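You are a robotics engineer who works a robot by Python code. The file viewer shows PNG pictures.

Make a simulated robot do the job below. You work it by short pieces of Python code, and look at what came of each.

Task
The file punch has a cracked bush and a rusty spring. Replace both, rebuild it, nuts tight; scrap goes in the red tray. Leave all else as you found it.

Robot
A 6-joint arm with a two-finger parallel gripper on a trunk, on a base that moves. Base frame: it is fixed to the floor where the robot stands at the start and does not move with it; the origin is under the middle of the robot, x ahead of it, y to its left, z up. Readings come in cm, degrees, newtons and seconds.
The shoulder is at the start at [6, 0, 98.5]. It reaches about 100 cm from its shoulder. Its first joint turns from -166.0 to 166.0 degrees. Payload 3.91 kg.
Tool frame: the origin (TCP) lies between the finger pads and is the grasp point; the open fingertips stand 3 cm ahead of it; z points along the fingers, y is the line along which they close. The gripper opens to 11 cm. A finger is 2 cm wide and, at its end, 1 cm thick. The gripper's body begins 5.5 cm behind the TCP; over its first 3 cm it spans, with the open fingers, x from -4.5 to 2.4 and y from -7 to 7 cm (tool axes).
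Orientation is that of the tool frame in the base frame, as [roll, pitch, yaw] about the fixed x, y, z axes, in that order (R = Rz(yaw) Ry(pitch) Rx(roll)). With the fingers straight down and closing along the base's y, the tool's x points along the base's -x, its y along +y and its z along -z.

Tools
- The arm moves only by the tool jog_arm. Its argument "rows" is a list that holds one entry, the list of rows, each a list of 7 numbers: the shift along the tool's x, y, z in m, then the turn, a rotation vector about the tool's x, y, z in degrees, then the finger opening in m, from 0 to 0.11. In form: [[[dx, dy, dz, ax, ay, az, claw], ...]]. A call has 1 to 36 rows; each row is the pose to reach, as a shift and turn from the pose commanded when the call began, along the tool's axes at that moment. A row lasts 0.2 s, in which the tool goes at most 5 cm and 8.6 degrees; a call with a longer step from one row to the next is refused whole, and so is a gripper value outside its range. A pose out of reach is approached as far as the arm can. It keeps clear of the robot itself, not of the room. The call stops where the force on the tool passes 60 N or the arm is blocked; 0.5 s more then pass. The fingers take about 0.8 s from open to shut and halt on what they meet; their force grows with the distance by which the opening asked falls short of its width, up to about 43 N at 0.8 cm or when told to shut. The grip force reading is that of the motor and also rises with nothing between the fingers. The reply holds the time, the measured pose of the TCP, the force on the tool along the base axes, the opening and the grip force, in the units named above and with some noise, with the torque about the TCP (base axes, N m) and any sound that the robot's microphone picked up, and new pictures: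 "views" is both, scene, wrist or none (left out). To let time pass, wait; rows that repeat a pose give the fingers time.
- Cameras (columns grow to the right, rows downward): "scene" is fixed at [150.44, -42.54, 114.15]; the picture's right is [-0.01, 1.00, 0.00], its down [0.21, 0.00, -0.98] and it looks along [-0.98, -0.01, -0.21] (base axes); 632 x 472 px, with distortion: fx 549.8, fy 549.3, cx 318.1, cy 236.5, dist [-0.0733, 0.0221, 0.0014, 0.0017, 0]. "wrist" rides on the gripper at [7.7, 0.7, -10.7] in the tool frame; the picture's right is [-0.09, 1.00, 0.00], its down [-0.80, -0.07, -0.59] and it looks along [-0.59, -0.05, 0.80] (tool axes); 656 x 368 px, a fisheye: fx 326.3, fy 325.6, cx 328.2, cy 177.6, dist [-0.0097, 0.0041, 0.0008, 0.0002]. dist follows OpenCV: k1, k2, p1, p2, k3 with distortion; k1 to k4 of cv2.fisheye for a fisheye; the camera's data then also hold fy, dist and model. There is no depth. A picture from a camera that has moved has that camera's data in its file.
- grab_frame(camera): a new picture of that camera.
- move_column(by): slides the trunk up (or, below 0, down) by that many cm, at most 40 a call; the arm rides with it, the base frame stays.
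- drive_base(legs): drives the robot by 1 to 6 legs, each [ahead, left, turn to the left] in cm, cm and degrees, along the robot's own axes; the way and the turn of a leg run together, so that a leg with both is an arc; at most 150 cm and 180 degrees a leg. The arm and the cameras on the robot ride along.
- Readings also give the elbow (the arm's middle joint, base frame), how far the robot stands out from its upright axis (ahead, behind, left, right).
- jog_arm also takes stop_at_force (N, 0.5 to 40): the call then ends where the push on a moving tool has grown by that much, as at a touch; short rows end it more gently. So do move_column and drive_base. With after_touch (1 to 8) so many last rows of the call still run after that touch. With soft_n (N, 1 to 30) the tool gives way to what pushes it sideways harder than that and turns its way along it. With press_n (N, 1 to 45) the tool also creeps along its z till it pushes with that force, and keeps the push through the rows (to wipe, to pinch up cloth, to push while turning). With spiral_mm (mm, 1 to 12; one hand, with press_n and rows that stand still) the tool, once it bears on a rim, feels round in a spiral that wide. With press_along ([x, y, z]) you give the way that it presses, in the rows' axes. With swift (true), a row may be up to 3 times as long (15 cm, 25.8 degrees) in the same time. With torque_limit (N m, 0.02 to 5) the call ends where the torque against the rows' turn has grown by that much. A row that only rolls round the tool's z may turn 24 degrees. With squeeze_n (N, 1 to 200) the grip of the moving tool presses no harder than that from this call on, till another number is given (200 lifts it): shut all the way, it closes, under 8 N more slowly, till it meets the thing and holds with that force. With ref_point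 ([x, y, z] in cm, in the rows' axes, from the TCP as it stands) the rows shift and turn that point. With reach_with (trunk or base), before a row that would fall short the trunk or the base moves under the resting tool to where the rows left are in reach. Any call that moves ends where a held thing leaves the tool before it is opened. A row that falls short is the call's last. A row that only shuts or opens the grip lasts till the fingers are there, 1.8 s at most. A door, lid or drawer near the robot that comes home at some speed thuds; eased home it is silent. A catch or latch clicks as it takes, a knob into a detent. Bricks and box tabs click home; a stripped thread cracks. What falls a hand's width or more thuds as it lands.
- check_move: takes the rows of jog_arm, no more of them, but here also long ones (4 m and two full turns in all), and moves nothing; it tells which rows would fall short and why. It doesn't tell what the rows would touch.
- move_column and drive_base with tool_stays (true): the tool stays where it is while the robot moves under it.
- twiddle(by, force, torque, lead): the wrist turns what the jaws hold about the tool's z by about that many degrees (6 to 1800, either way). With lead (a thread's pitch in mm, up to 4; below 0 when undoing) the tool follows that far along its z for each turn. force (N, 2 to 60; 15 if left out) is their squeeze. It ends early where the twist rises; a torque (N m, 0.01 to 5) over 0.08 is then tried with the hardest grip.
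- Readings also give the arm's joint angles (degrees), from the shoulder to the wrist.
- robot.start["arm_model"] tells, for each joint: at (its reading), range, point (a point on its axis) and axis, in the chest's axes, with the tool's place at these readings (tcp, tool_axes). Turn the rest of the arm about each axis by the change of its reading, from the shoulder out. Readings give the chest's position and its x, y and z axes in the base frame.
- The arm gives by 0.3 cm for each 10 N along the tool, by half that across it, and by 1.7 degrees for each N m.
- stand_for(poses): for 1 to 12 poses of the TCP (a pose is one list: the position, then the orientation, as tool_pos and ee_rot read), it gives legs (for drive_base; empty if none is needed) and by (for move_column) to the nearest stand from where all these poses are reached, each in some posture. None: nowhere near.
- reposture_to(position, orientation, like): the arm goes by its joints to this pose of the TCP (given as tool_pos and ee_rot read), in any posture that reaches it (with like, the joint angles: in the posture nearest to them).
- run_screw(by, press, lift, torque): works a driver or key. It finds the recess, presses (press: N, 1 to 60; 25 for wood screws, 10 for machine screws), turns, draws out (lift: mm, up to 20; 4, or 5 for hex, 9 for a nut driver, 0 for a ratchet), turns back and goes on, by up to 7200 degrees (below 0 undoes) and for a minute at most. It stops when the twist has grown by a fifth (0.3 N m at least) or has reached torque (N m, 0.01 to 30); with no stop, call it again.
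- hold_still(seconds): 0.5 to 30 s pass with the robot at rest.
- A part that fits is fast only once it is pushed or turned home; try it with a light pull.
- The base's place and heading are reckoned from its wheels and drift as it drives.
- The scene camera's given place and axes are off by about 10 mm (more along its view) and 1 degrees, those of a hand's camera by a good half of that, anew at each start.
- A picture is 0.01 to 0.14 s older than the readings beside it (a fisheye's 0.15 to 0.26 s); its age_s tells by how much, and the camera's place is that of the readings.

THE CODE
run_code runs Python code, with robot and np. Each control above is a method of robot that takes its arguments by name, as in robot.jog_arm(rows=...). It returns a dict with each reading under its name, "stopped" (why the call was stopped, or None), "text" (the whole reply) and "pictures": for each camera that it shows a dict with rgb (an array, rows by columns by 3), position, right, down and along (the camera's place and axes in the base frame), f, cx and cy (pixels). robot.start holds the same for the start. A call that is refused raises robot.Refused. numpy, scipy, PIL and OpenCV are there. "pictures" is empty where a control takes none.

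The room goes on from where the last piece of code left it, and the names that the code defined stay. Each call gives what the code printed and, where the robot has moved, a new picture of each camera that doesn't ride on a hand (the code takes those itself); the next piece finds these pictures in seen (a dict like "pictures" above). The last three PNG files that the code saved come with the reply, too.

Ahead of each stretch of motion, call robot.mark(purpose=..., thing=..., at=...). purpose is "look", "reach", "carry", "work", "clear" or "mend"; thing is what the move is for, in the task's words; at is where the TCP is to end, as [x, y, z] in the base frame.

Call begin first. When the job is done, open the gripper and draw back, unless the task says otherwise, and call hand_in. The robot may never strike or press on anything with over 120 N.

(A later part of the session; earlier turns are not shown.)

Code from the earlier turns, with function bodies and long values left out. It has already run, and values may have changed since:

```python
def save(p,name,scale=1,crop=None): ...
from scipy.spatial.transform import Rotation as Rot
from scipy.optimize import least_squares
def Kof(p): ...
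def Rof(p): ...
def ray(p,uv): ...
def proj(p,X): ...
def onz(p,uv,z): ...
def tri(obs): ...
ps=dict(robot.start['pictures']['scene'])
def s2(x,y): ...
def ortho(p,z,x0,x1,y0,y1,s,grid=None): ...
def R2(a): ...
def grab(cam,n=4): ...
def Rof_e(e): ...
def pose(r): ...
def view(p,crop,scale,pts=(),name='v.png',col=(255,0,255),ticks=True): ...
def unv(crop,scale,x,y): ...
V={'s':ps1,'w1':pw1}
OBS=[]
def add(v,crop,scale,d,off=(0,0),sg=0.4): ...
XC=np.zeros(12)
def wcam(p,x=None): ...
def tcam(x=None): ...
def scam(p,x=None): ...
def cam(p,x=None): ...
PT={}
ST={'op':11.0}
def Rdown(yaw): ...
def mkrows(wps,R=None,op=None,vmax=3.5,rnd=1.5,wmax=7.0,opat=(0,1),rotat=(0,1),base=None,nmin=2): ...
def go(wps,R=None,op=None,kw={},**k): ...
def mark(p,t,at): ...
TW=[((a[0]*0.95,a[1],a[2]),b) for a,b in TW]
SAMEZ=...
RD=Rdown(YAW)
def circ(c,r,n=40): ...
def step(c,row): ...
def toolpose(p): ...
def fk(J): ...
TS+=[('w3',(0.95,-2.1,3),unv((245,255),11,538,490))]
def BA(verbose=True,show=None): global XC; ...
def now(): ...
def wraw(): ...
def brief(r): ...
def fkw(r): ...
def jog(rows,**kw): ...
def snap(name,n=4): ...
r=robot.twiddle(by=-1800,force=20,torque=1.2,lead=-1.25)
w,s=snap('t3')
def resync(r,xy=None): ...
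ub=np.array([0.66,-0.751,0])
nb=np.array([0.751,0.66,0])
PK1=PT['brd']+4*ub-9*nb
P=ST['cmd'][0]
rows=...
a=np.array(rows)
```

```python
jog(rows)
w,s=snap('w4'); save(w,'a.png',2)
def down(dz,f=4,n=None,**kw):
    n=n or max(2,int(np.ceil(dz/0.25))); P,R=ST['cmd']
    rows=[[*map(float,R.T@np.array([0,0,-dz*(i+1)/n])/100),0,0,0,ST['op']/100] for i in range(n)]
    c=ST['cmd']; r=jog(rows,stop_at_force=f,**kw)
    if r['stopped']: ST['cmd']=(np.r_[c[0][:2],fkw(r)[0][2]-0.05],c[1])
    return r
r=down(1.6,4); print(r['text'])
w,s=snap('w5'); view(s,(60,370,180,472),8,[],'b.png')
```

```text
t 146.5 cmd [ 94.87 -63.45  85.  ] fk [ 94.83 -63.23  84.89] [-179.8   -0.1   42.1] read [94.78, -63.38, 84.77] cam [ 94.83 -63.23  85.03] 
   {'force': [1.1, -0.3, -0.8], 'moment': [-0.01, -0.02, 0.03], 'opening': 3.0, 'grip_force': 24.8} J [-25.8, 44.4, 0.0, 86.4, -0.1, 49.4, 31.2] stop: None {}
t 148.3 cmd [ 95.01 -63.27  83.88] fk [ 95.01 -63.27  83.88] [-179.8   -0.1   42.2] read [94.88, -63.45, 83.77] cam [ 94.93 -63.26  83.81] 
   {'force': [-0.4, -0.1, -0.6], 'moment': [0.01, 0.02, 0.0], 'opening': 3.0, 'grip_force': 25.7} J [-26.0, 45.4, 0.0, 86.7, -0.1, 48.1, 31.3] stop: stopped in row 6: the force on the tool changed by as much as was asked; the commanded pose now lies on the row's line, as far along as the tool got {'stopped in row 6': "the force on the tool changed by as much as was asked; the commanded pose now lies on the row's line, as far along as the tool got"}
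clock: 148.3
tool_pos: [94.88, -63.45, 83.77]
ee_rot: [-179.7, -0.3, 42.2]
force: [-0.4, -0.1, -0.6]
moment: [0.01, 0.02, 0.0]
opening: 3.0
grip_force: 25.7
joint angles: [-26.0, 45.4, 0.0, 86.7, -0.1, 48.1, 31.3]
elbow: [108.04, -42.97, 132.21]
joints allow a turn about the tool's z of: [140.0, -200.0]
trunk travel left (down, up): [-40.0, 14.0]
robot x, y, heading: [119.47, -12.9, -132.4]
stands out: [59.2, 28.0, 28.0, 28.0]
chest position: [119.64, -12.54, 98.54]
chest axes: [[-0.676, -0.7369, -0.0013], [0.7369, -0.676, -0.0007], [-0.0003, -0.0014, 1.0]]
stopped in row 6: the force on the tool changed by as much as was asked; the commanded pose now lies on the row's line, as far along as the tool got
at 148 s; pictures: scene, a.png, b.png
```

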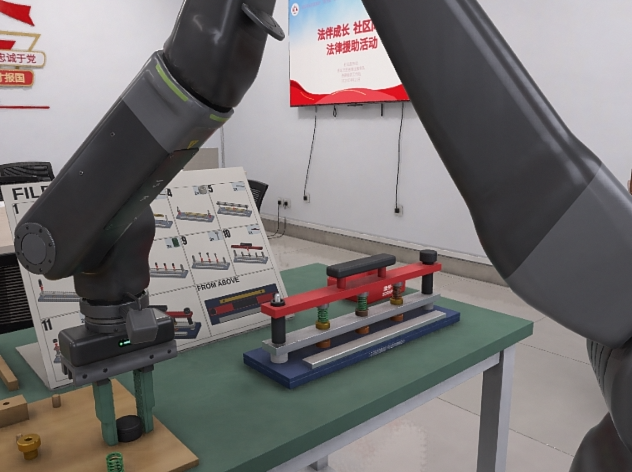

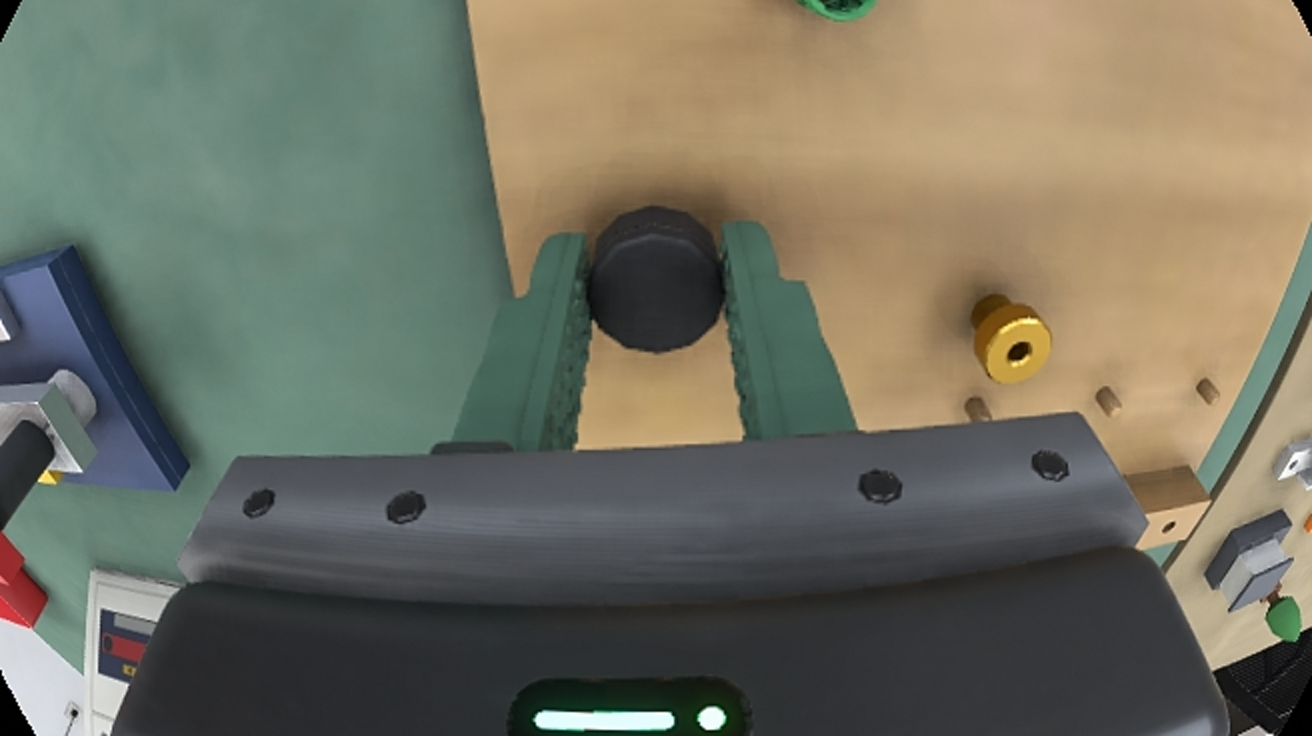

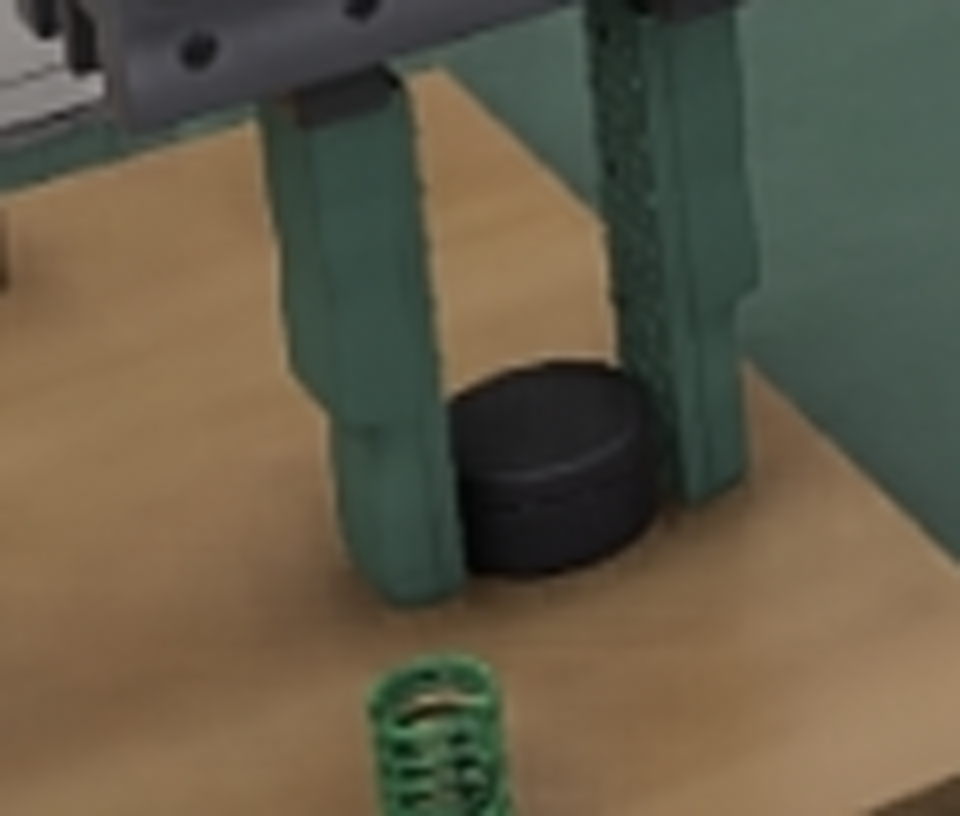

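```python
PARK={'nutB':ST['cmd']}
def grip(op,n=1,**kw): return jog([[0,0,0,0,0,0,op/100]]*n,**kw)
def go(wps,R=None,op=None,kw={},hold=0,pre=None,**k):
    if pre is not None: ST['op']=pre
    rows=mkrows(wps,R,op,**k)
    if pre is not None: rows=[[0,0,0,0,0,0,pre/100]]+rows
    return jog(rows+[rows[-1]]*hold,**kw)
P=ST['cmd'][0]; NA=PT['nutA'].copy()
mark('clear','near nut',P+[0,0,5])
grip(4.6)
mark('reach','far nut',[NA[0],NA[1],93.4])
go([P+[0,0,8],[86,-54,100.5],[NA[0]+3,NA[1]-3.3,100.5],[NA[0],NA[1],97.0]],RD,4.6,vmax=4.2,hold=1)
w,s=snap('w6'); w=wcam(w)
view(w,(230,0,430,190),5,list(proj(w,circ(NA,1.5)))+[proj(w,PT[k]) for k in PT],'a.png'); view(w,(430,0,656,190),5,[proj(w,PT[k]) for k in PT],'b.png'); save(w,'c.png',2)
```

```text
t 149.0 cmd [ 94.87 -63.45  83.83] fk [ 94.88 -63.28  83.93] [-179.8   -0.1   42.2] read [94.87, -63.46, 83.8] cam [ 94.92 -63.27  83.84] 
   {'force': [-0.2, 0.3, -0.4], 'moment': [0.04, 0.0, 0.01], 'opening': 4.62, 'grip_force': 0.1} J [-25.9, 45.4, 0.0, 86.6, -0.2, 48.2, 31.3] stop: None {'mean force': [-0.07, -0.19, 0.09]}
t 154.5 cmd [ 55.11 -23.66  97.  ] fk [ 55.33 -23.68  97.69] [-179.7   -0.1   42.2] read [55.01, -23.75, 97.44] cam [ 55.17 -23.64  97.61] 
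   {'force': [-0.8, -0.4, -0.7], 'moment': [0.03, -0.02, 0.04], 'opening': 4.62, 'grip_force': 0.1} J [34.7, 45.0, 0.0, 60.2, -0.3, 74.8, -29.4] stop: None {}
at 155 s; pictures: scene, a.png, b.png, c.png
```

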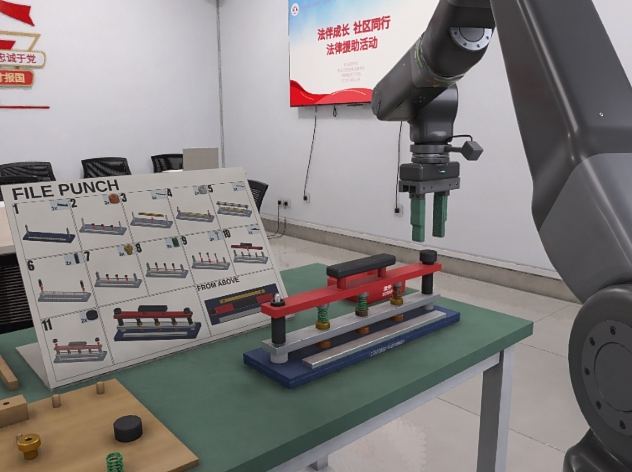

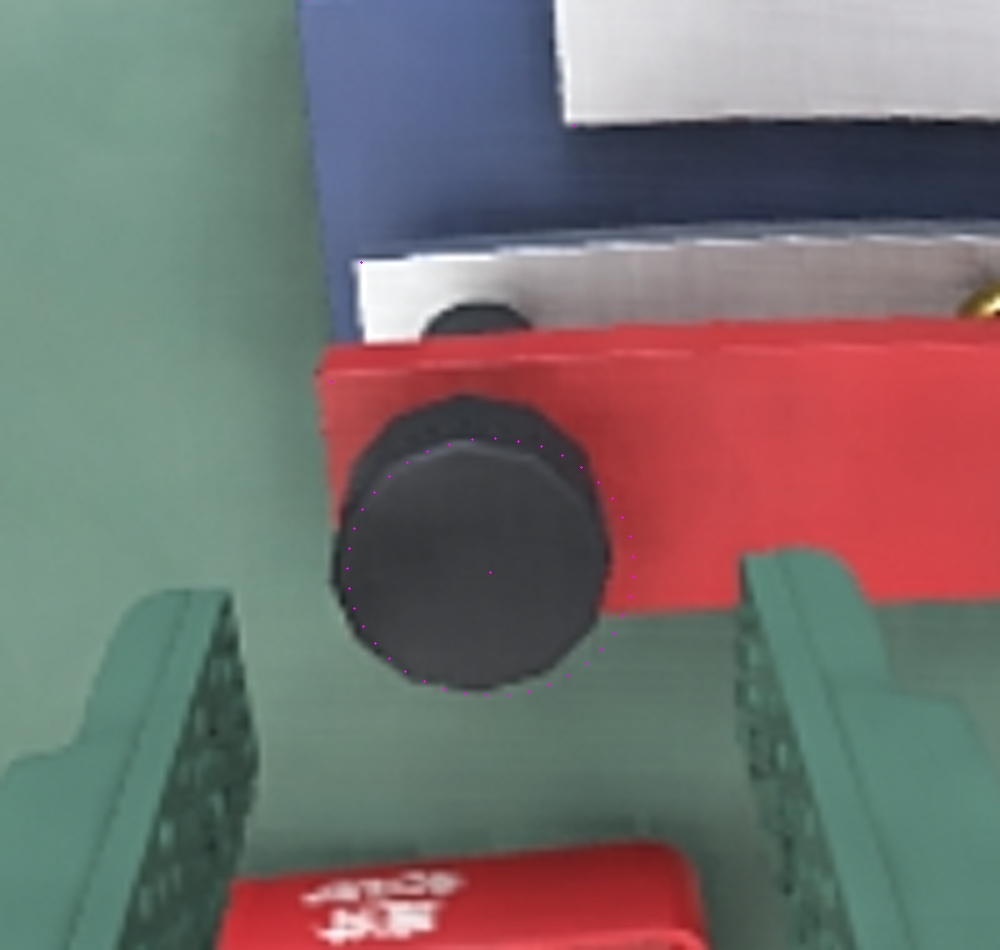

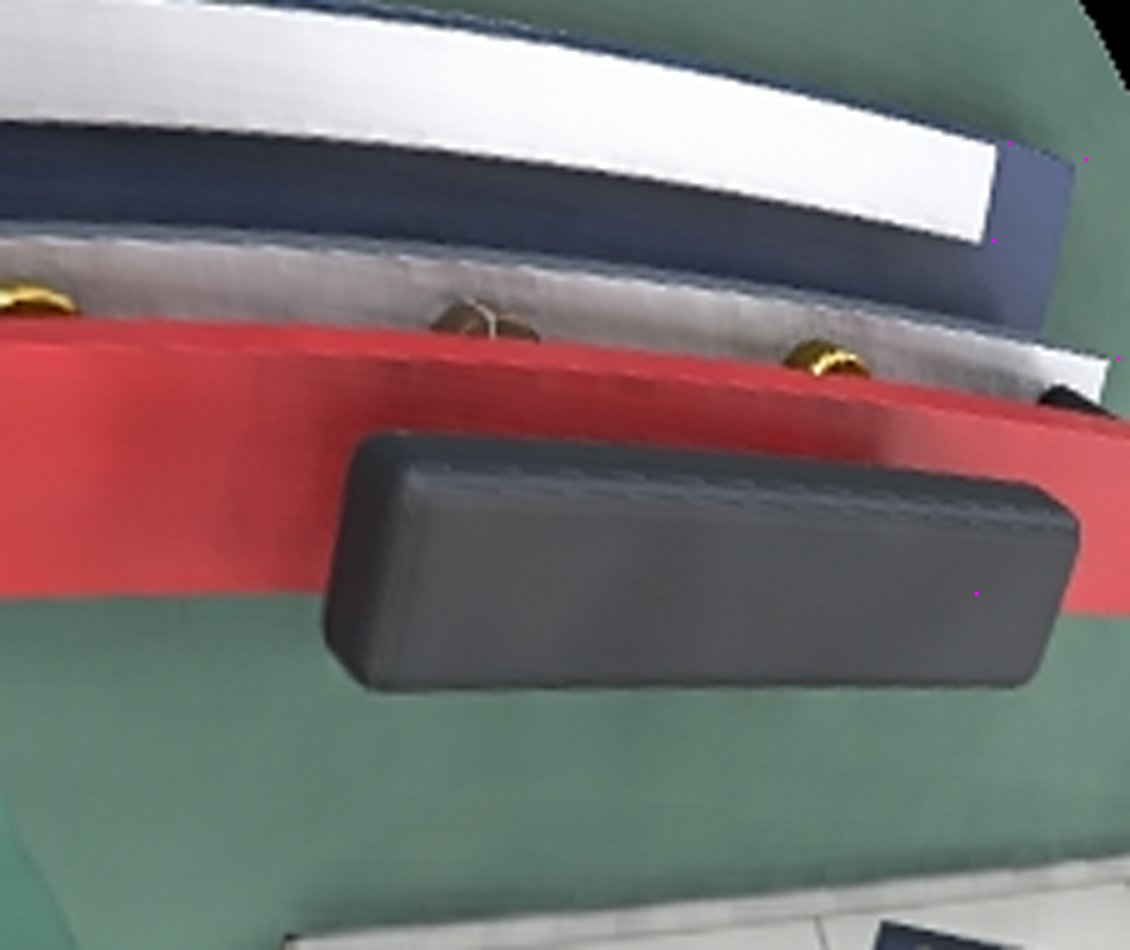

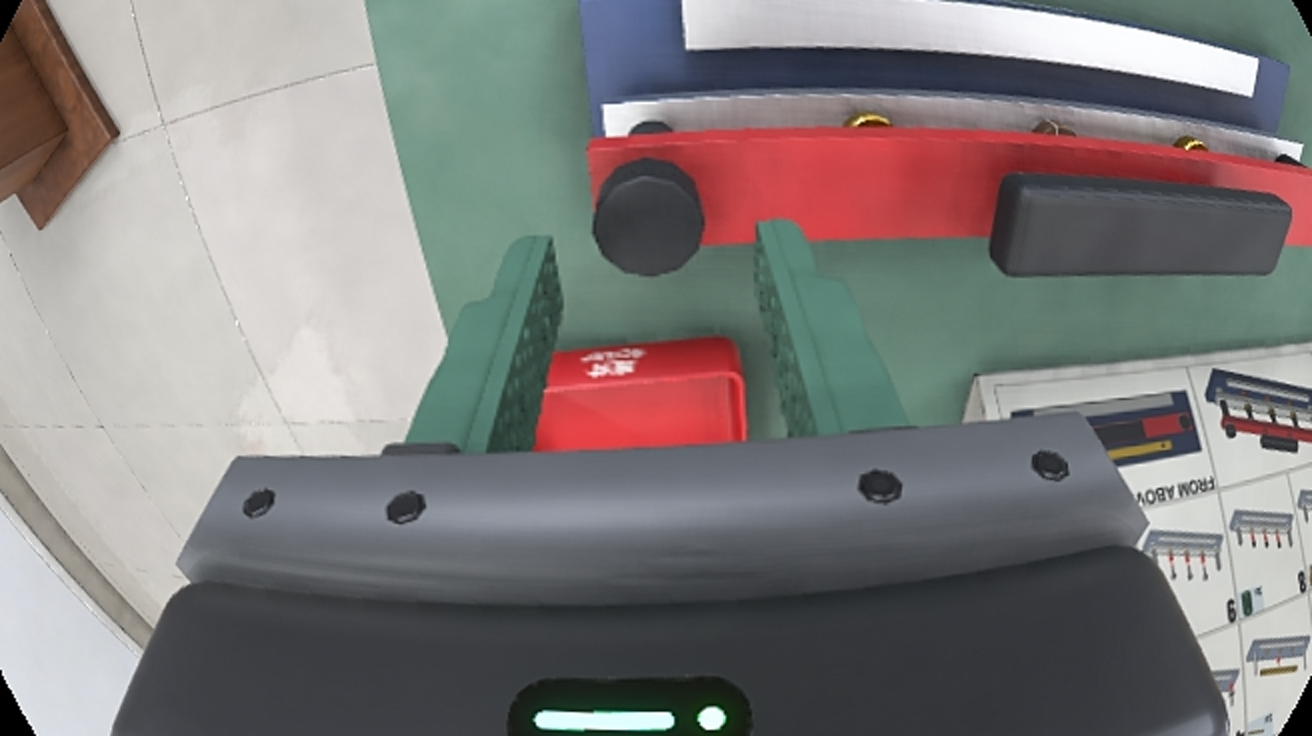

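```python
def meas(r):
    f=fkw(r); c=wraw(); a=(np.array(r['tool_pos'])+0.115,Rof_e(r['ee_rot']))
    return (f[0]+c[0]+a[0])/3, Rot.from_matrix([f[1],c[1],a[1]]).mean().as_matrix()
def skew(v): return np.array([[0,-v[2],v[1]],[v[2],0,-v[0]],[-v[1],v[0],0]])
d2r=np.pi/180
ST['cov']=np.diag([0.3**2]*3+[(0.3*d2r)**2]*3)
def ekf(r,delta,loaded=False):
    F=np.eye(6); F[:3,3:]=-skew(delta); L=np.linalg.norm(delta)
    C=F@ST['cov']@F.T+np.diag([(0.01+0.003*L)**2]*3+[(0.01*d2r)**2]*3)
    m=meas(r); P,R=ST['cmd']; ST['m']=m
    if not loaded:
        y=np.r_[m[0]-P,Rot.from_matrix(m[1]@R.T).as_rotvec()]
        K=C@np.linalg.inv(C+np.diag([0.08**2]*3+[(0.17*d2r)**2]*3)); x=K@y; C=(np.eye(6)-K)@C
        ST['cmd']=(P+x[:3],Rot.from_rotvec(x[3:]).as_matrix()@R)
    ST['cov']=C
def eul(R): return Rot.from_matrix(R).as_euler('xyz',degrees=True)
def brief(r):
    keys=['force','moment','opening','grip_force']
    std={'stopped','text','clock','tool_pos','ee_rot','elbow','trunk travel left (down, up)','robot x, y, heading','stands out','chest position','chest axes','pictures','joint angles',"joints allow a turn about the tool's z of",*keys}
    m=meas(r); ST['r']=r
    print('t',r.get('clock'),'cmd',ST['cmd'][0].round(2),eul(ST['cmd'][1]).round(2),'meas',m[0].round(2),eul(m[1]).round(2),'\n  ',{k:r.get(k) for k in keys},'J',r.get('joint angles'),'trunk',r['trunk travel left (down, up)'],'stop:',r['stopped'],{k:v for k,v in r.items() if k not in std and not k.startswith('stopped')})
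def jog(rows,**kw):
    r=robot.jog_arm(rows=[rows],**kw); ST['op']=rows[-1][6]*100; c=ST['prev']=ST['cmd']; ST['cmd']=step(c,rows[-1])
    F=np.array(r['force']); loaded=np.linalg.norm(F)>4
    if r['stopped'] or 'press_n' in kw or 'soft_n' in kw:
        m=meas(r); d=ST['cmd'][0]-c[0]
        if np.linalg.norm(d[:2])<0.05 and not('spiral_mm' in kw or 'soft_n' in kw): ST['cmd']=(np.r_[c[0][:2],m[0][2]-0.03*F[2]],c[1])
        else: ST['cmd']=(m[0]-F*[0.015,0.015,0.03],c[1]); ST['cov'][:3,:3]+=np.eye(3)*0.1**2
        ST['cov'][2,2]+=0.1**2
    ekf(r,ST['cmd'][0]-c[0],loaded)
    brief(r); return r
def down(dz,f=4,n=None,**kw):
    n=n or max(2,int(np.ceil(dz/0.25))); P,R=ST['cmd']
    return jog([[*map(float,R.T@np.array([0,0,-dz*(i+1)/n])/100),0,0,0,ST['op']/100] for i in range(n)],stop_at_force=f,**kw)
def resync(r):
    m=meas(r); P,R=ST['cmd']; a=Rot.from_matrix(R.T@m[1]).as_euler('ZYX')[0]
    ST['cmd']=(np.r_[P[:2],m[0][2]],R@Rot.from_euler('z',a).as_matrix()); ST['cov']+=np.diag([0.1**2]*3+[(0.25*d2r)**2]*3); ekf(r,np.zeros(3))
def snap(name,n=4):
    V[name]=grab('wrist',n); V['s'+name]=grab('scene',n); m=meas(ST['r']); c=ST['cmd']
    V[name]['prior']=V[name]['pose']=((m[0]+c[0])/2,Rot.from_matrix([m[1],c[1]]).mean().as_matrix()); V[name]['psd']=(0.07,0.12); return V[name],V['s'+name]
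ST['cov']=np.diag([0.1**2]*3+[(0.25*d2r)**2]*3)
ekf(ST['r'],ST['cmd'][0]-ST['prev'][0]); brief(ST['r'])
w,s=snap('w6')
V['w4']['prior']=V['w4']['pose']=(np.array([94.86,-63.27,84.95]),Rof_e([-179.8,-0.1,42.1]))
add('w6',(230,0),5,dict(stAb=(567,126),gAf=(356,263),redAf=(316,376),nutA=(470,565)))
add('w6',(430,0),5,dict(stBf=(997,147),stBb=(981,243),bBf=(1076,165),gBf=(1109,361)))
view(wcam(V['w4']),(460,130,640,290),6,[proj(wcam(V['w4']),PT[k]) for k in PT],'a.png')
view(wcam(V['w4']),(0,110,110,270),6,[proj(wcam(V['w4']),PT[k]) for k in PT],'b.png')
P,R=V['w6']['pose']; s=scam(s)
tp=np.array([[sx*.95,sy*2.31,3] for sx in(1,-1) for sy in (1,-1)])
view(s,(400,205,460,275),12,proj(s,P+tp@R.T),'c.png')
```

```text
t 154.5 cmd [ 55.19 -23.66  97.58] [-179.71   -0.13   42.13] meas [ 55.21 -23.65  97.62] [-179.76   -0.22   42.23] 
   {'force': [-0.8, -0.4, -0.7], 'moment': [0.03, -0.02, 0.04], 'opening': 4.62, 'grip_force': 0.1} J [34.7, 45.0, 0.0, 60.2, -0.3, 74.8, -29.4] trunk [-40.0, 14.0] stop: None {}
at 155 s; pictures: a.png, b.png, c.png
```

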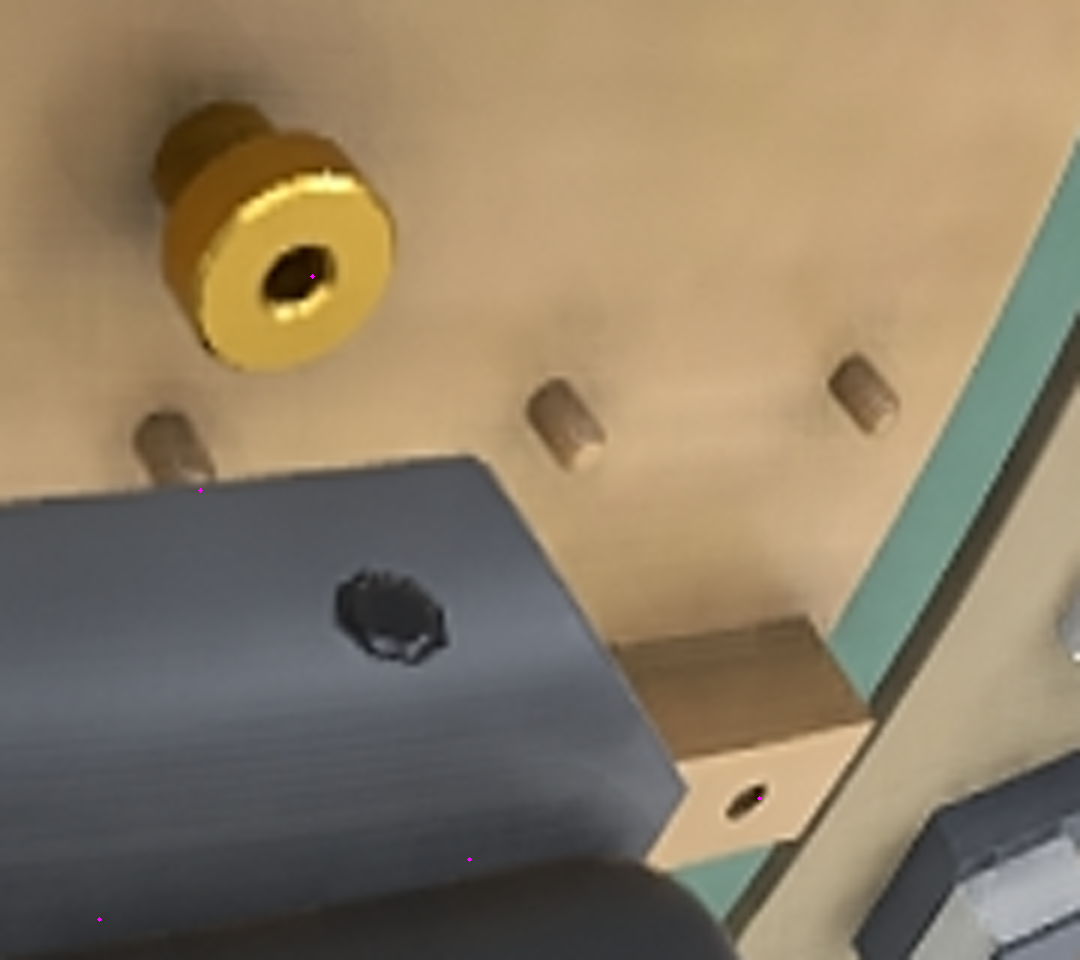

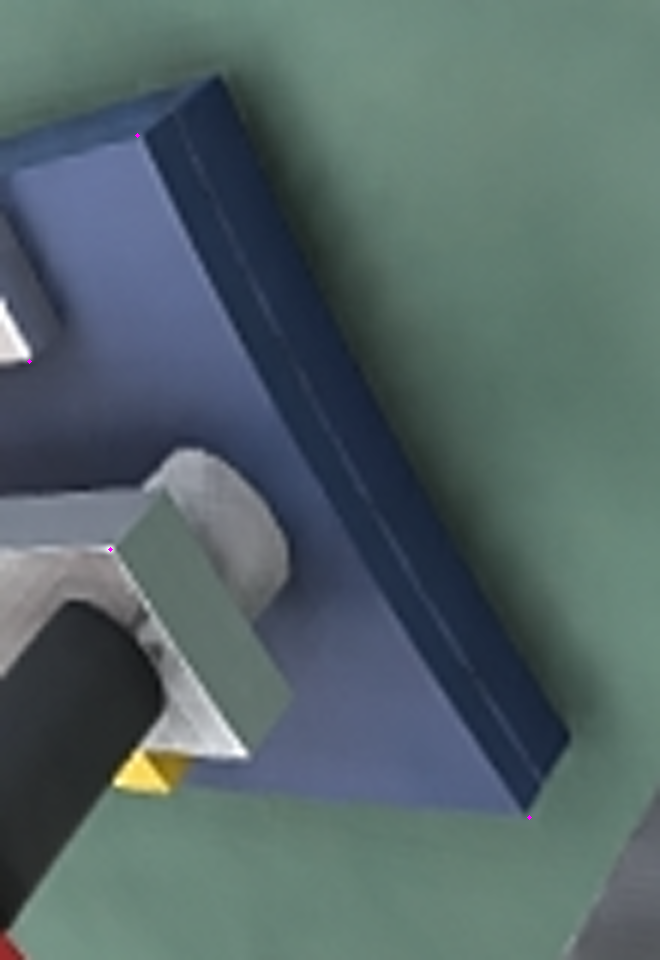

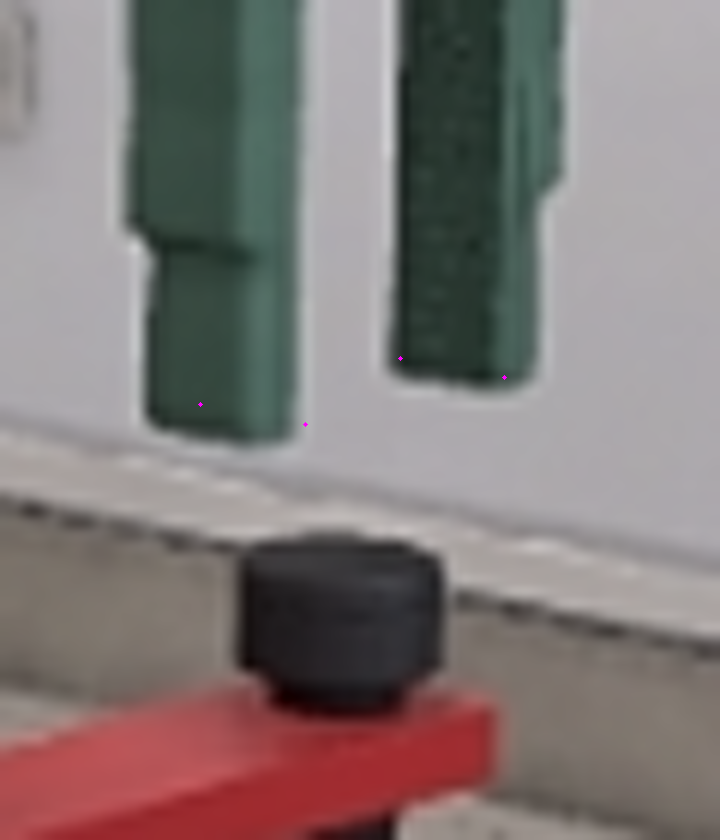

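```python
add('w4',(460,130),6,dict(nbush=(297,279),h3=(746,801),sp2=(587,453),sp3=(884,416)))
add('w4',(0,110),6,dict(bBf=(140,137),stBb=(31,359),gBf=(113,549),gBb=(248,757),bBb=(527,817)))
add('w2',(490,30),8,dict(sp2=(1130,495),sp3=(1295,520)),sg=0.7)
SAMEZ+=[('gBf','gBb'),('sp1','sp2'),('sp2','sp3')]
TS+=[('w6',(-.95,-2.31,3),unv((400,205),12,391,377)),('w6',(.95,-2.31,3),unv((400,205),12,495,392))]
TW+=[((.95,-2.31,3),unv((230,0),5,230,592)),((.95,2.31,3),unv((230,0),5,741,556)),((.95,-2.78,3),unv((230,100),6,218,114)),((.95,2.78,3),unv((230,100),6,947,62)),
     ((-.95,-2.78,3),unv((230,100),6,256,322)),((-.95,2.78,3),unv((230,100),6,941,280))]
XT=np.zeros(3)
def BA(verbose=True,show=None):
    global XC,XT
    from collections import Counter
    cnt=Counter(o[1] for o in OBS); names=[n for n in cnt if cnt[n]>=2]
    X0=[PT[n] if n in PT else tri([(cam(V[v]),uv) for v,k,uv,s in OBS if k==n])[0] for n in names]
    ob=[o for o in OBS if o[1] in names]; idx={n:i for i,n in enumerate(names)}
    byv={}
    for i,o in enumerate(ob): byv.setdefault(o[0],[]).append(i)
    wv=[v for v in byv if V[v]['model']=='fisheye']; nv=len(wv); o0=15+6*nv
    UV=np.array([o[2] for o in ob]); SG=np.array([o[3] for o in ob])
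    PS=np.array([[V[v]['psd'][0]]*3+[V[v]['psd'][1]]*3 for v in wv])
    def f(z,raw=False):
        x=z[:12]; t=z[12:15]; D=z[15:o0].reshape(-1,6); X=z[o0:].reshape(-1,3); e=np.zeros((len(ob),2))
        adj=lambda a: np.array([a[0]+np.sign(a[0])*t[0],a[1]+np.sign(a[1])*t[1],a[2]+t[2]])
        for v,d in zip(wv,D): V[v]['pose']=(V[v]['prior'][0]+d[:3],Rot.from_rotvec(np.radians(d[3:])).as_matrix()@V[v]['prior'][1])
        for v,ii in byv.items(): e[ii]=proj(cam(V[v],x),X[[idx[ob[i][1]] for i in ii]])-UV[ii]
        tc=tcam(x); e2=proj(tc,[adj(a) for a,b in TW])-np.array([b for a,b in TW]); s_=scam(ps,x)
        e3=proj(s_,[toolpose(V[v])[0]+toolpose(V[v])[1]@adj(a) for v,a,b in TS])-np.array([b for v,a,b in TS])
        if raw: return e,e2,e3
        ez=[(X[idx[a],2]-X[idx[b],2])/0.02 for a,b in SAMEZ if a in idx and b in idx]
        return np.r_[(e/SG[:,None]).ravel(),e2.ravel()/0.5,e3.ravel()/0.5,ez,x[:3]/0.5,x[3:6]/0.6,x[6:9]/[3,3,1],x[9:12]/[1,1,2],t/[0.1,0.1,0.01],(D/PS).ravel()]
    s=least_squares(f,np.r_[XC,XT,np.zeros(6*nv),np.ravel(X0)],loss='soft_l1',f_scale=2,max_nfev=25)
    XC=s.x[:12].copy(); XT=s.x[12:15].copy(); cov=np.linalg.inv(s.jac.T@s.jac); sd=np.sqrt(np.diag(cov))
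    for n,i in idx.items(): PT[n]=s.x[o0+3*i:o0+3+3*i]
    e,e2,e3=f(s.x,True)
    if verbose:
        print('XC',XC.round(2),XT.round(2),'\nsd',sd[:12].round(2)); print('rms',np.sqrt((e**2).mean()).round(2),'tips',e2.round(1).tolist(),e3.round(1).tolist())
        for v,d in zip(wv,s.x[15:o0].reshape(-1,6)): print(v,V[v]['pose'][0].round(2),d.round(2))
        for n,i in idx.items():
            bad=[(o[0],e[j].round(1).tolist()) for j,o in enumerate(ob) if o[1]==n and np.abs(e[j]).max()>0.8]
            if show is None or n in show or bad: print(n,PT[n].round(2),sd[o0+3*i:o0+3+3*i].round(2),bad)
BA()
P,R=V['w6']['pose']; print('nut in tool',R.T@(PT['nutA']-P))
d=PT['nutB']-PT['nutA']; print(np.linalg.norm(d),np.degrees(np.arctan2(d[1],d[0])))
```

```text
XC [-0.36 -0.09 -0.03  0.16  0.24 -0.66 -1.59  1.59  0.38 -0.46  0.55  0.32] [0.01 0.08 0.  ] 
sd [0.04 0.03 0.05 0.08 0.16 0.09 0.16 0.18 0.16 0.1  0.12 0.12]
rms 0.25 tips [[0.5, -0.1], [0.5, 0.2], [-0.2, 0.2], [-0.1, 0.5], [-0.3, -0.4], [-0.3, -0.1], [-0.3, -0.1], [0.1, 0.3], [-0.0, -0.3], [0.4, -0.6]] [[-0.1, -0.1], [0.1, -0.0], [-0.6, -0.3], [-0.0, 0.1], [0.3, -0.1], [0.1, -0.7], [-0.2, -0.4], [0.0, -0.0]]
w1 [ 84.68 -31.53 109.9 ] [ 0.08 -0.12 -0.06 -0.13 -0.01 -0.07]
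w2 [ 76.65 -47.79 100.39] [-0.16  0.05 -0.01  0.03  0.04  0.15]
w3 [ 77.07 -48.06  93.61] [ 0.    0.04  0.23  0.12 -0.03 -0.06]
w6 [ 55.2  -23.65  97.51] [-0.    0.01 -0.08  0.04  0.04  0.03]
w4 [ 94.9  -63.28  84.97] [ 0.04 -0.01  0.02 -0.02 -0.02  0.03]
nutB [ 77.08 -47.92  92.16] [0.05 0.05 0.07] [('w1', [0.3, -0.9])]
redBf [ 79.44 -48.07  90.01] [0.05 0.05 0.07] []
redBb [ 76.93 -50.35  90.01] [0.05 0.05 0.07] []
gBf [ 79.4  -48.08  84.52] [0.05 0.05 0.07] []
gBb [ 76.89 -50.3   84.52] [0.1  0.06 0.07] []
stBf [ 80.01 -43.22  82.52] [0.06 0.05 0.07] [('w1', [0.0, 0.9])]
stBb [ 78.42 -44.68  82.52] [0.05 0.05 0.07] []
bBf [ 82.75 -46.13  81.74] [0.06 0.05 0.07] []
bBb [ 74.62 -53.48  81.74] [0.06 0.06 0.07] []
nutA [ 55.   -23.47  92.16] [0.07 0.06 0.07] []
redAf [ 55.04 -21.14  90.01] [0.07 0.06 0.07] []
gAf [ 55.05 -21.12  84.51] [0.08 0.07 0.07] []
stAf [ 59.94 -21.03  82.52] [0.08 0.08 0.07] []
stAb [ 58.34 -22.52  82.52] [0.07 0.07 0.07] []
bAf [ 57.38 -18.07  81.74] [0.1  0.08 0.07] []
brd [ 99.04 -54.47  80.76] [0.09 0.07 0.09] []
nbush [ 99.42 -72.21  82.87] [0.07 0.1  0.09] []
tc [57.38 -5.04 79.89] [0.31 0.2  0.25] []
brd2 [ 80.99 -70.21  80.76] [0.08 0.11 0.09] []
h1 [ 92.38 -78.77  82.99] [0.09 0.12 0.09] []
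h2 [ 96.05 -83.02  82.99] [0.1  0.16 0.09] []
h3 [ 99.62 -87.14  82.99] [0.09 0.18 0.1 ] []
blkf [ 92.04 -76.39  82.99] [0.08 0.11 0.09] []
blkb [ 90.12 -78.08  82.99] [0.09 0.12 0.09] []
peg1 [ 85.19 -70.42  82.19] [0.08 0.1  0.09] []
peg2 [ 88.77 -74.56  82.19] [0.08 0.11 0.09] []
sp1 [ 96.88 -74.81  81.73] [0.08 0.11 0.1 ] []
sp2 [100.55 -79.01  81.73] [0.09 0.14 0.1 ] []
sp3 [104.15 -83.06  81.73] [0.1  0.18 0.1 ] []
nut in tool [-0.0477 -0.2325  5.3523]
32.94258326882992 -47.909819484808764
at 155 s; pictures: none, as the robot has not moved
```

```python
def rel(view,target): return ST['cmd'][0]+np.array(target)-V[view]['pose'][0]
NA=PT['nutA'].copy(); NB=PT['nutB'].copy()
go([rel('w6',NA+[0,0,1.45])],RD,4.2,vmax=2.0,hold=1)
w,s=snap('w7'); 
P,R=w['pose']; w=wcam(w)
view(w,(255,80,405,225),6,proj(w,circ(P+R@[0,0,1.45],1.5)),'a.png')
```

```text
t 155.7 cmd [ 55.12 -23.53  93.73] [-179.91   -0.08   42.12] meas [ 55.26 -23.58  93.78] [-179.73   -0.19   42.22] 
   {'force': [0.5, 0.0, -0.2], 'moment': [0.0, -0.04, -0.01], 'opening': 4.2, 'grip_force': 0.0} J [34.7, 47.3, 0.0, 62.8, -0.3, 69.9, -29.4] trunk [-40.0, 14.0] stop: None {}
at 156 s; pictures: scene, a.png
```

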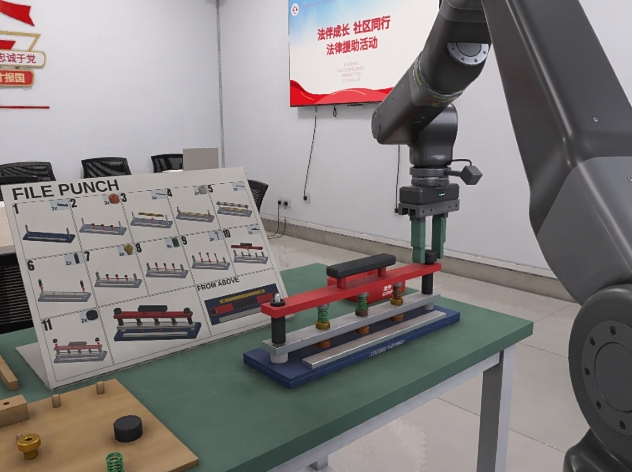

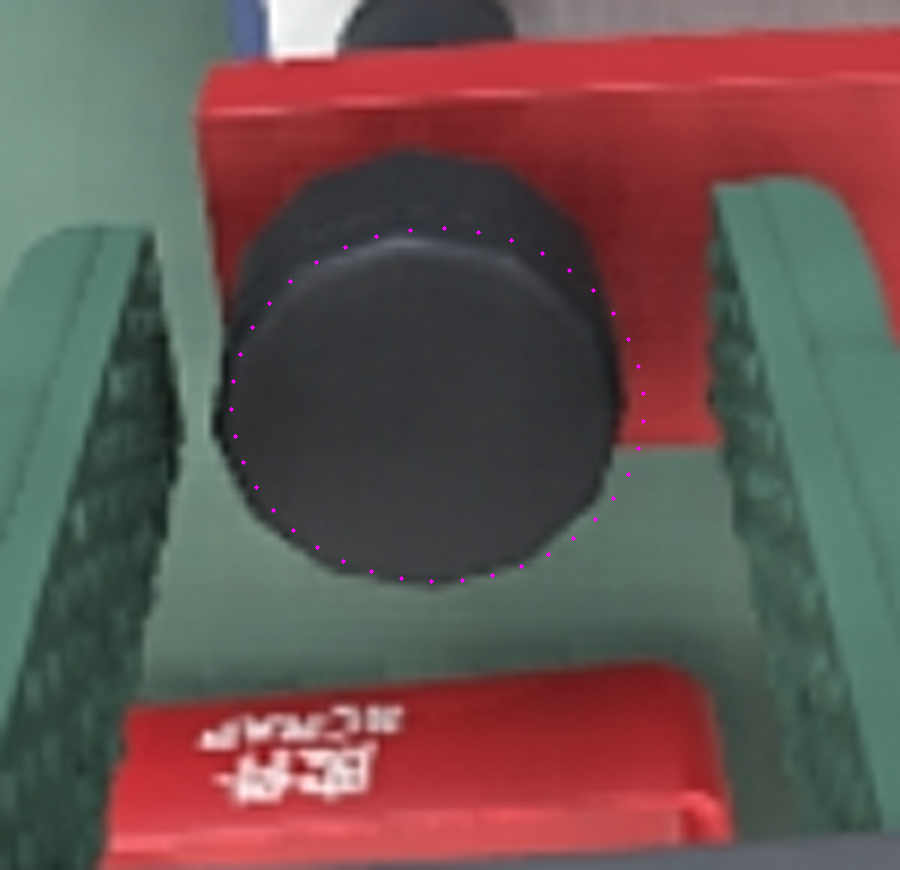

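```python
mark('work','far nut',ST['cmd'][0])
jog([[-0.0003,-0.0010,0,0,0,0,0.0]],squeeze_n=30)
r=robot.twiddle(by=-1800,force=25,torque=1.2,lead=-1.25); brief(r)
w,s=snap('t4')
view(w,(255,80,405,225),6,[],'a.png'); view(s,(400,225,460,295),11,[],'b.png')
```

```text
t 157.1 cmd [ 55.04 -23.47  93.75] [-179.84   -0.04   42.16] meas [ 55.05 -23.45  93.76] [-179.64    0.04   42.29] 
   {'force': [-3.3, -1.3, -0.4], 'moment': [-0.05, -0.01, 0.0], 'opening': 3.08, 'grip_force': 6.6} J [34.9, 47.4, 0.0, 62.6, -0.4, 69.7, -29.6] trunk [-40.0, 14.0] stop: None {}
t 219.2 cmd [ 55.04 -23.47  93.75] [-179.84   -0.04   42.16] meas [ 54.85 -23.51  94.11] [-179.93   -0.15  162.17] 
   {'force': [0.7, 0.3, 0.0], 'moment': [0.0, 0.0, 0.05], 'opening': 4.69, 'grip_force': 0.0} J [35.0, 47.4, 0.0, 62.0, -0.1, 70.4, -149.7] trunk [-40.0, 14.0] stop: None {'mean force': [0.76, 0.01, 0.07], 'fingers rolled': -840.0, 'strokes': 6}
at 219 s; pictures: scene, a.png, b.png
```

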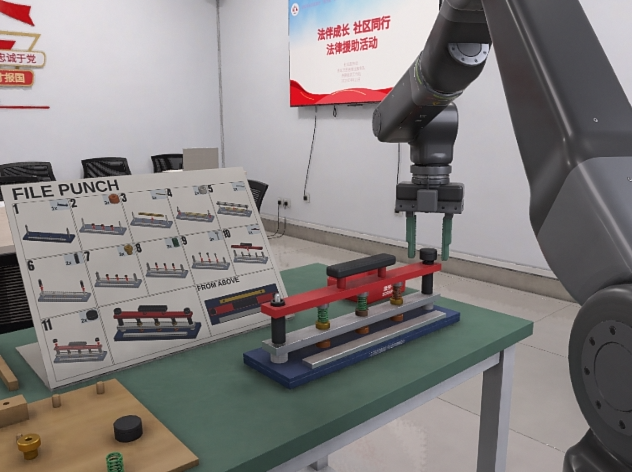

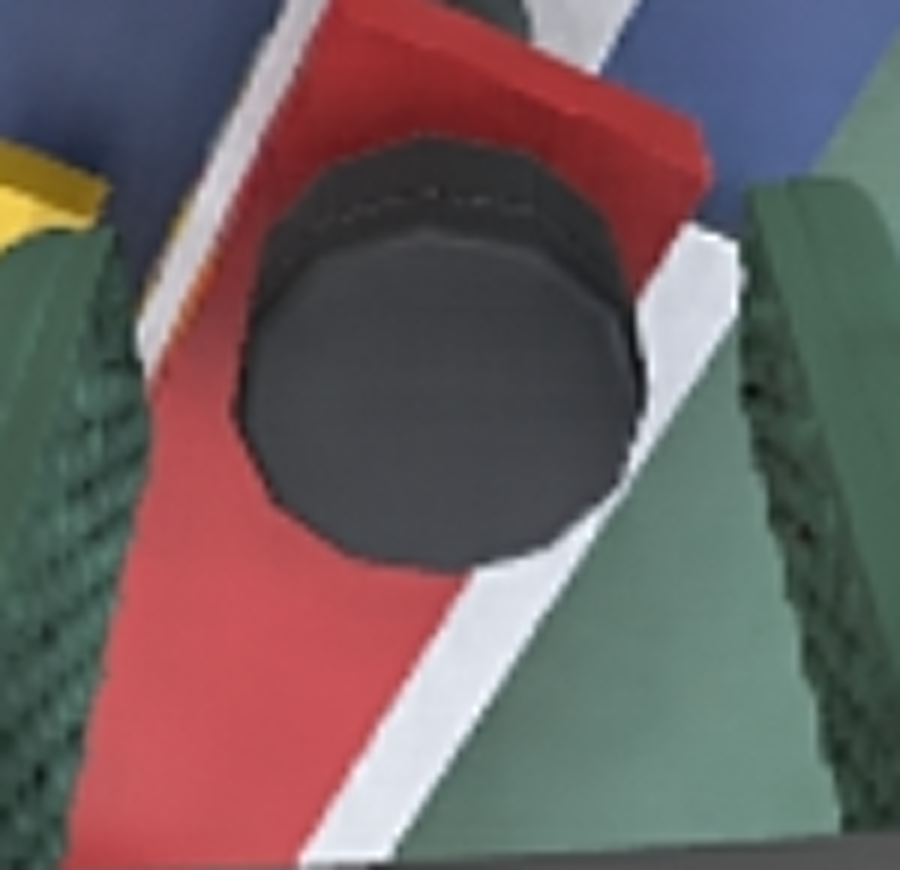

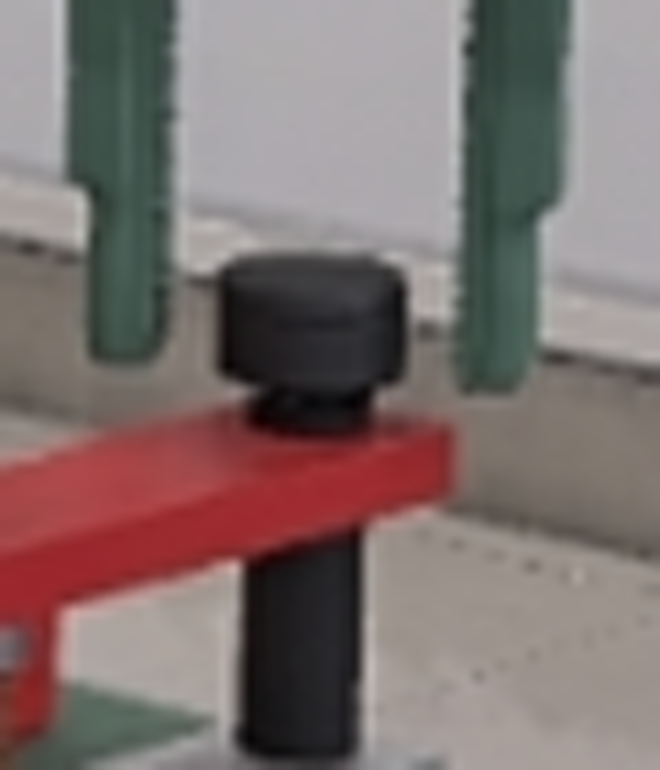

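```python
r=robot.twiddle(by=-1800,force=20,torque=1.2,lead=-1.25); brief(r)
w,s=snap('t5')
view(w,(255,80,405,225),6,[],'a.png'); view(s,(400,225,460,295),11,[],'b.png')
```

```text
t 275.2 cmd [ 55.04 -23.47  93.75] [-179.84   -0.04   42.16] meas [ 54.88 -23.53  94.65] [-179.78    0.47  162.62] 
   {'force': [0.1, 0.7, 0.2], 'moment': [0.03, 0.03, 0.02], 'opening': 3.02, 'grip_force': 17.2} J [35.1, 47.3, 0.0, 61.1, 0.4, 71.8, -150.4] trunk [-40.0, 14.0] stop: it has come off its thread and is still held {'fingers rolled': -720.0, 'strokes': 5}
at 275 s; pictures: scene, a.png, b.png
```

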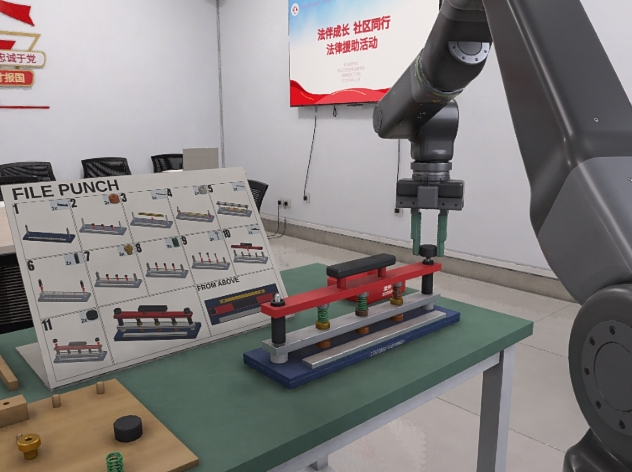

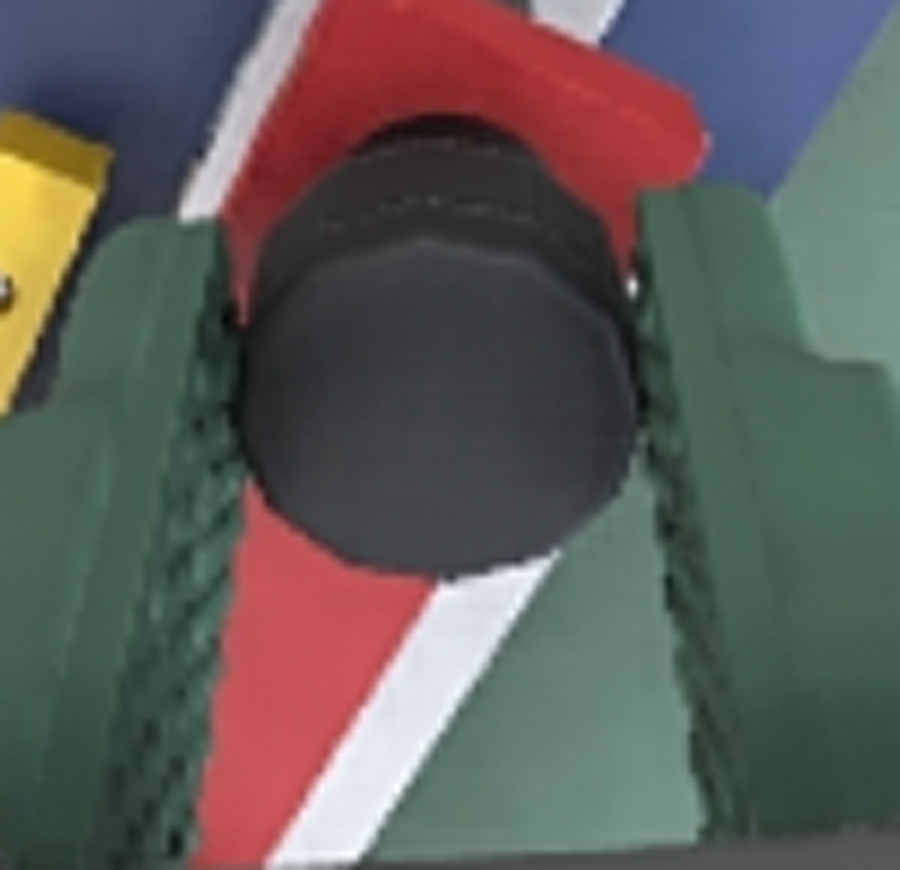

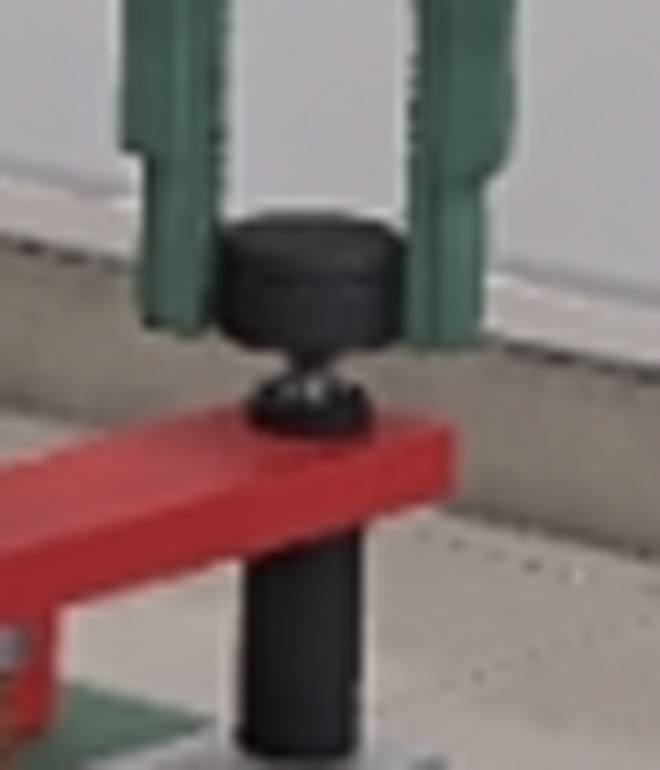

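```python
resync(r); ST['op']=0
PK2=PT['brd']+4*ub-15*nb
P=ST['cmd'][0]
mark('carry','far nut',[PK2[0],PK2[1],83.9])
go([P+[0,0,6],[70,-42,101],[PK2[0]-3,PK2[1]+3.5,97],[PK2[0],PK2[1],91],[PK2[0],PK2[1],84.9]],RD,0,rnd=1.3,rotat=(0.03,0.85),wmax=8.0,vmax=4)
w,s=snap('w8'); save(w,'a.png',2)
r=down(1.6,4)
PARK['nutA']=ST['cmd']
```

```text
t 281.3 cmd [ 90.41 -67.35  85.11] [179.91   0.05  42.15] meas [ 90.4  -67.34  85.13] [179.85   0.1   42.24] 
   {'force': [-0.2, 0.5, 0.0], 'moment': [-0.02, 0.01, 0.01], 'opening': 3.0, 'grip_force': 24.5} J [-22.6, 49.3, 0.0, 75.6, 0.1, 54.9, 27.8] trunk [-40.0, 14.0] stop: None {}
t 283.2 cmd [ 90.32 -67.36  83.92] [179.91   0.06  42.15] meas [ 90.23 -67.38  83.92] [179.9    0.08  42.2 ] 
   {'force': [0.2, -0.6, 0.6], 'moment': [-0.01, 0.04, 0.06], 'opening': 3.0, 'grip_force': 25.1} J [-22.5, 50.5, 0.0, 75.7, 0.1, 53.6, 27.7] trunk [-40.0, 14.0] stop: stopped in row 7: the force on the tool changed by as much as was asked; the commanded pose now lies on the row's line, as far along as the tool got {}
at 283 s; pictures: scene, a.png
```

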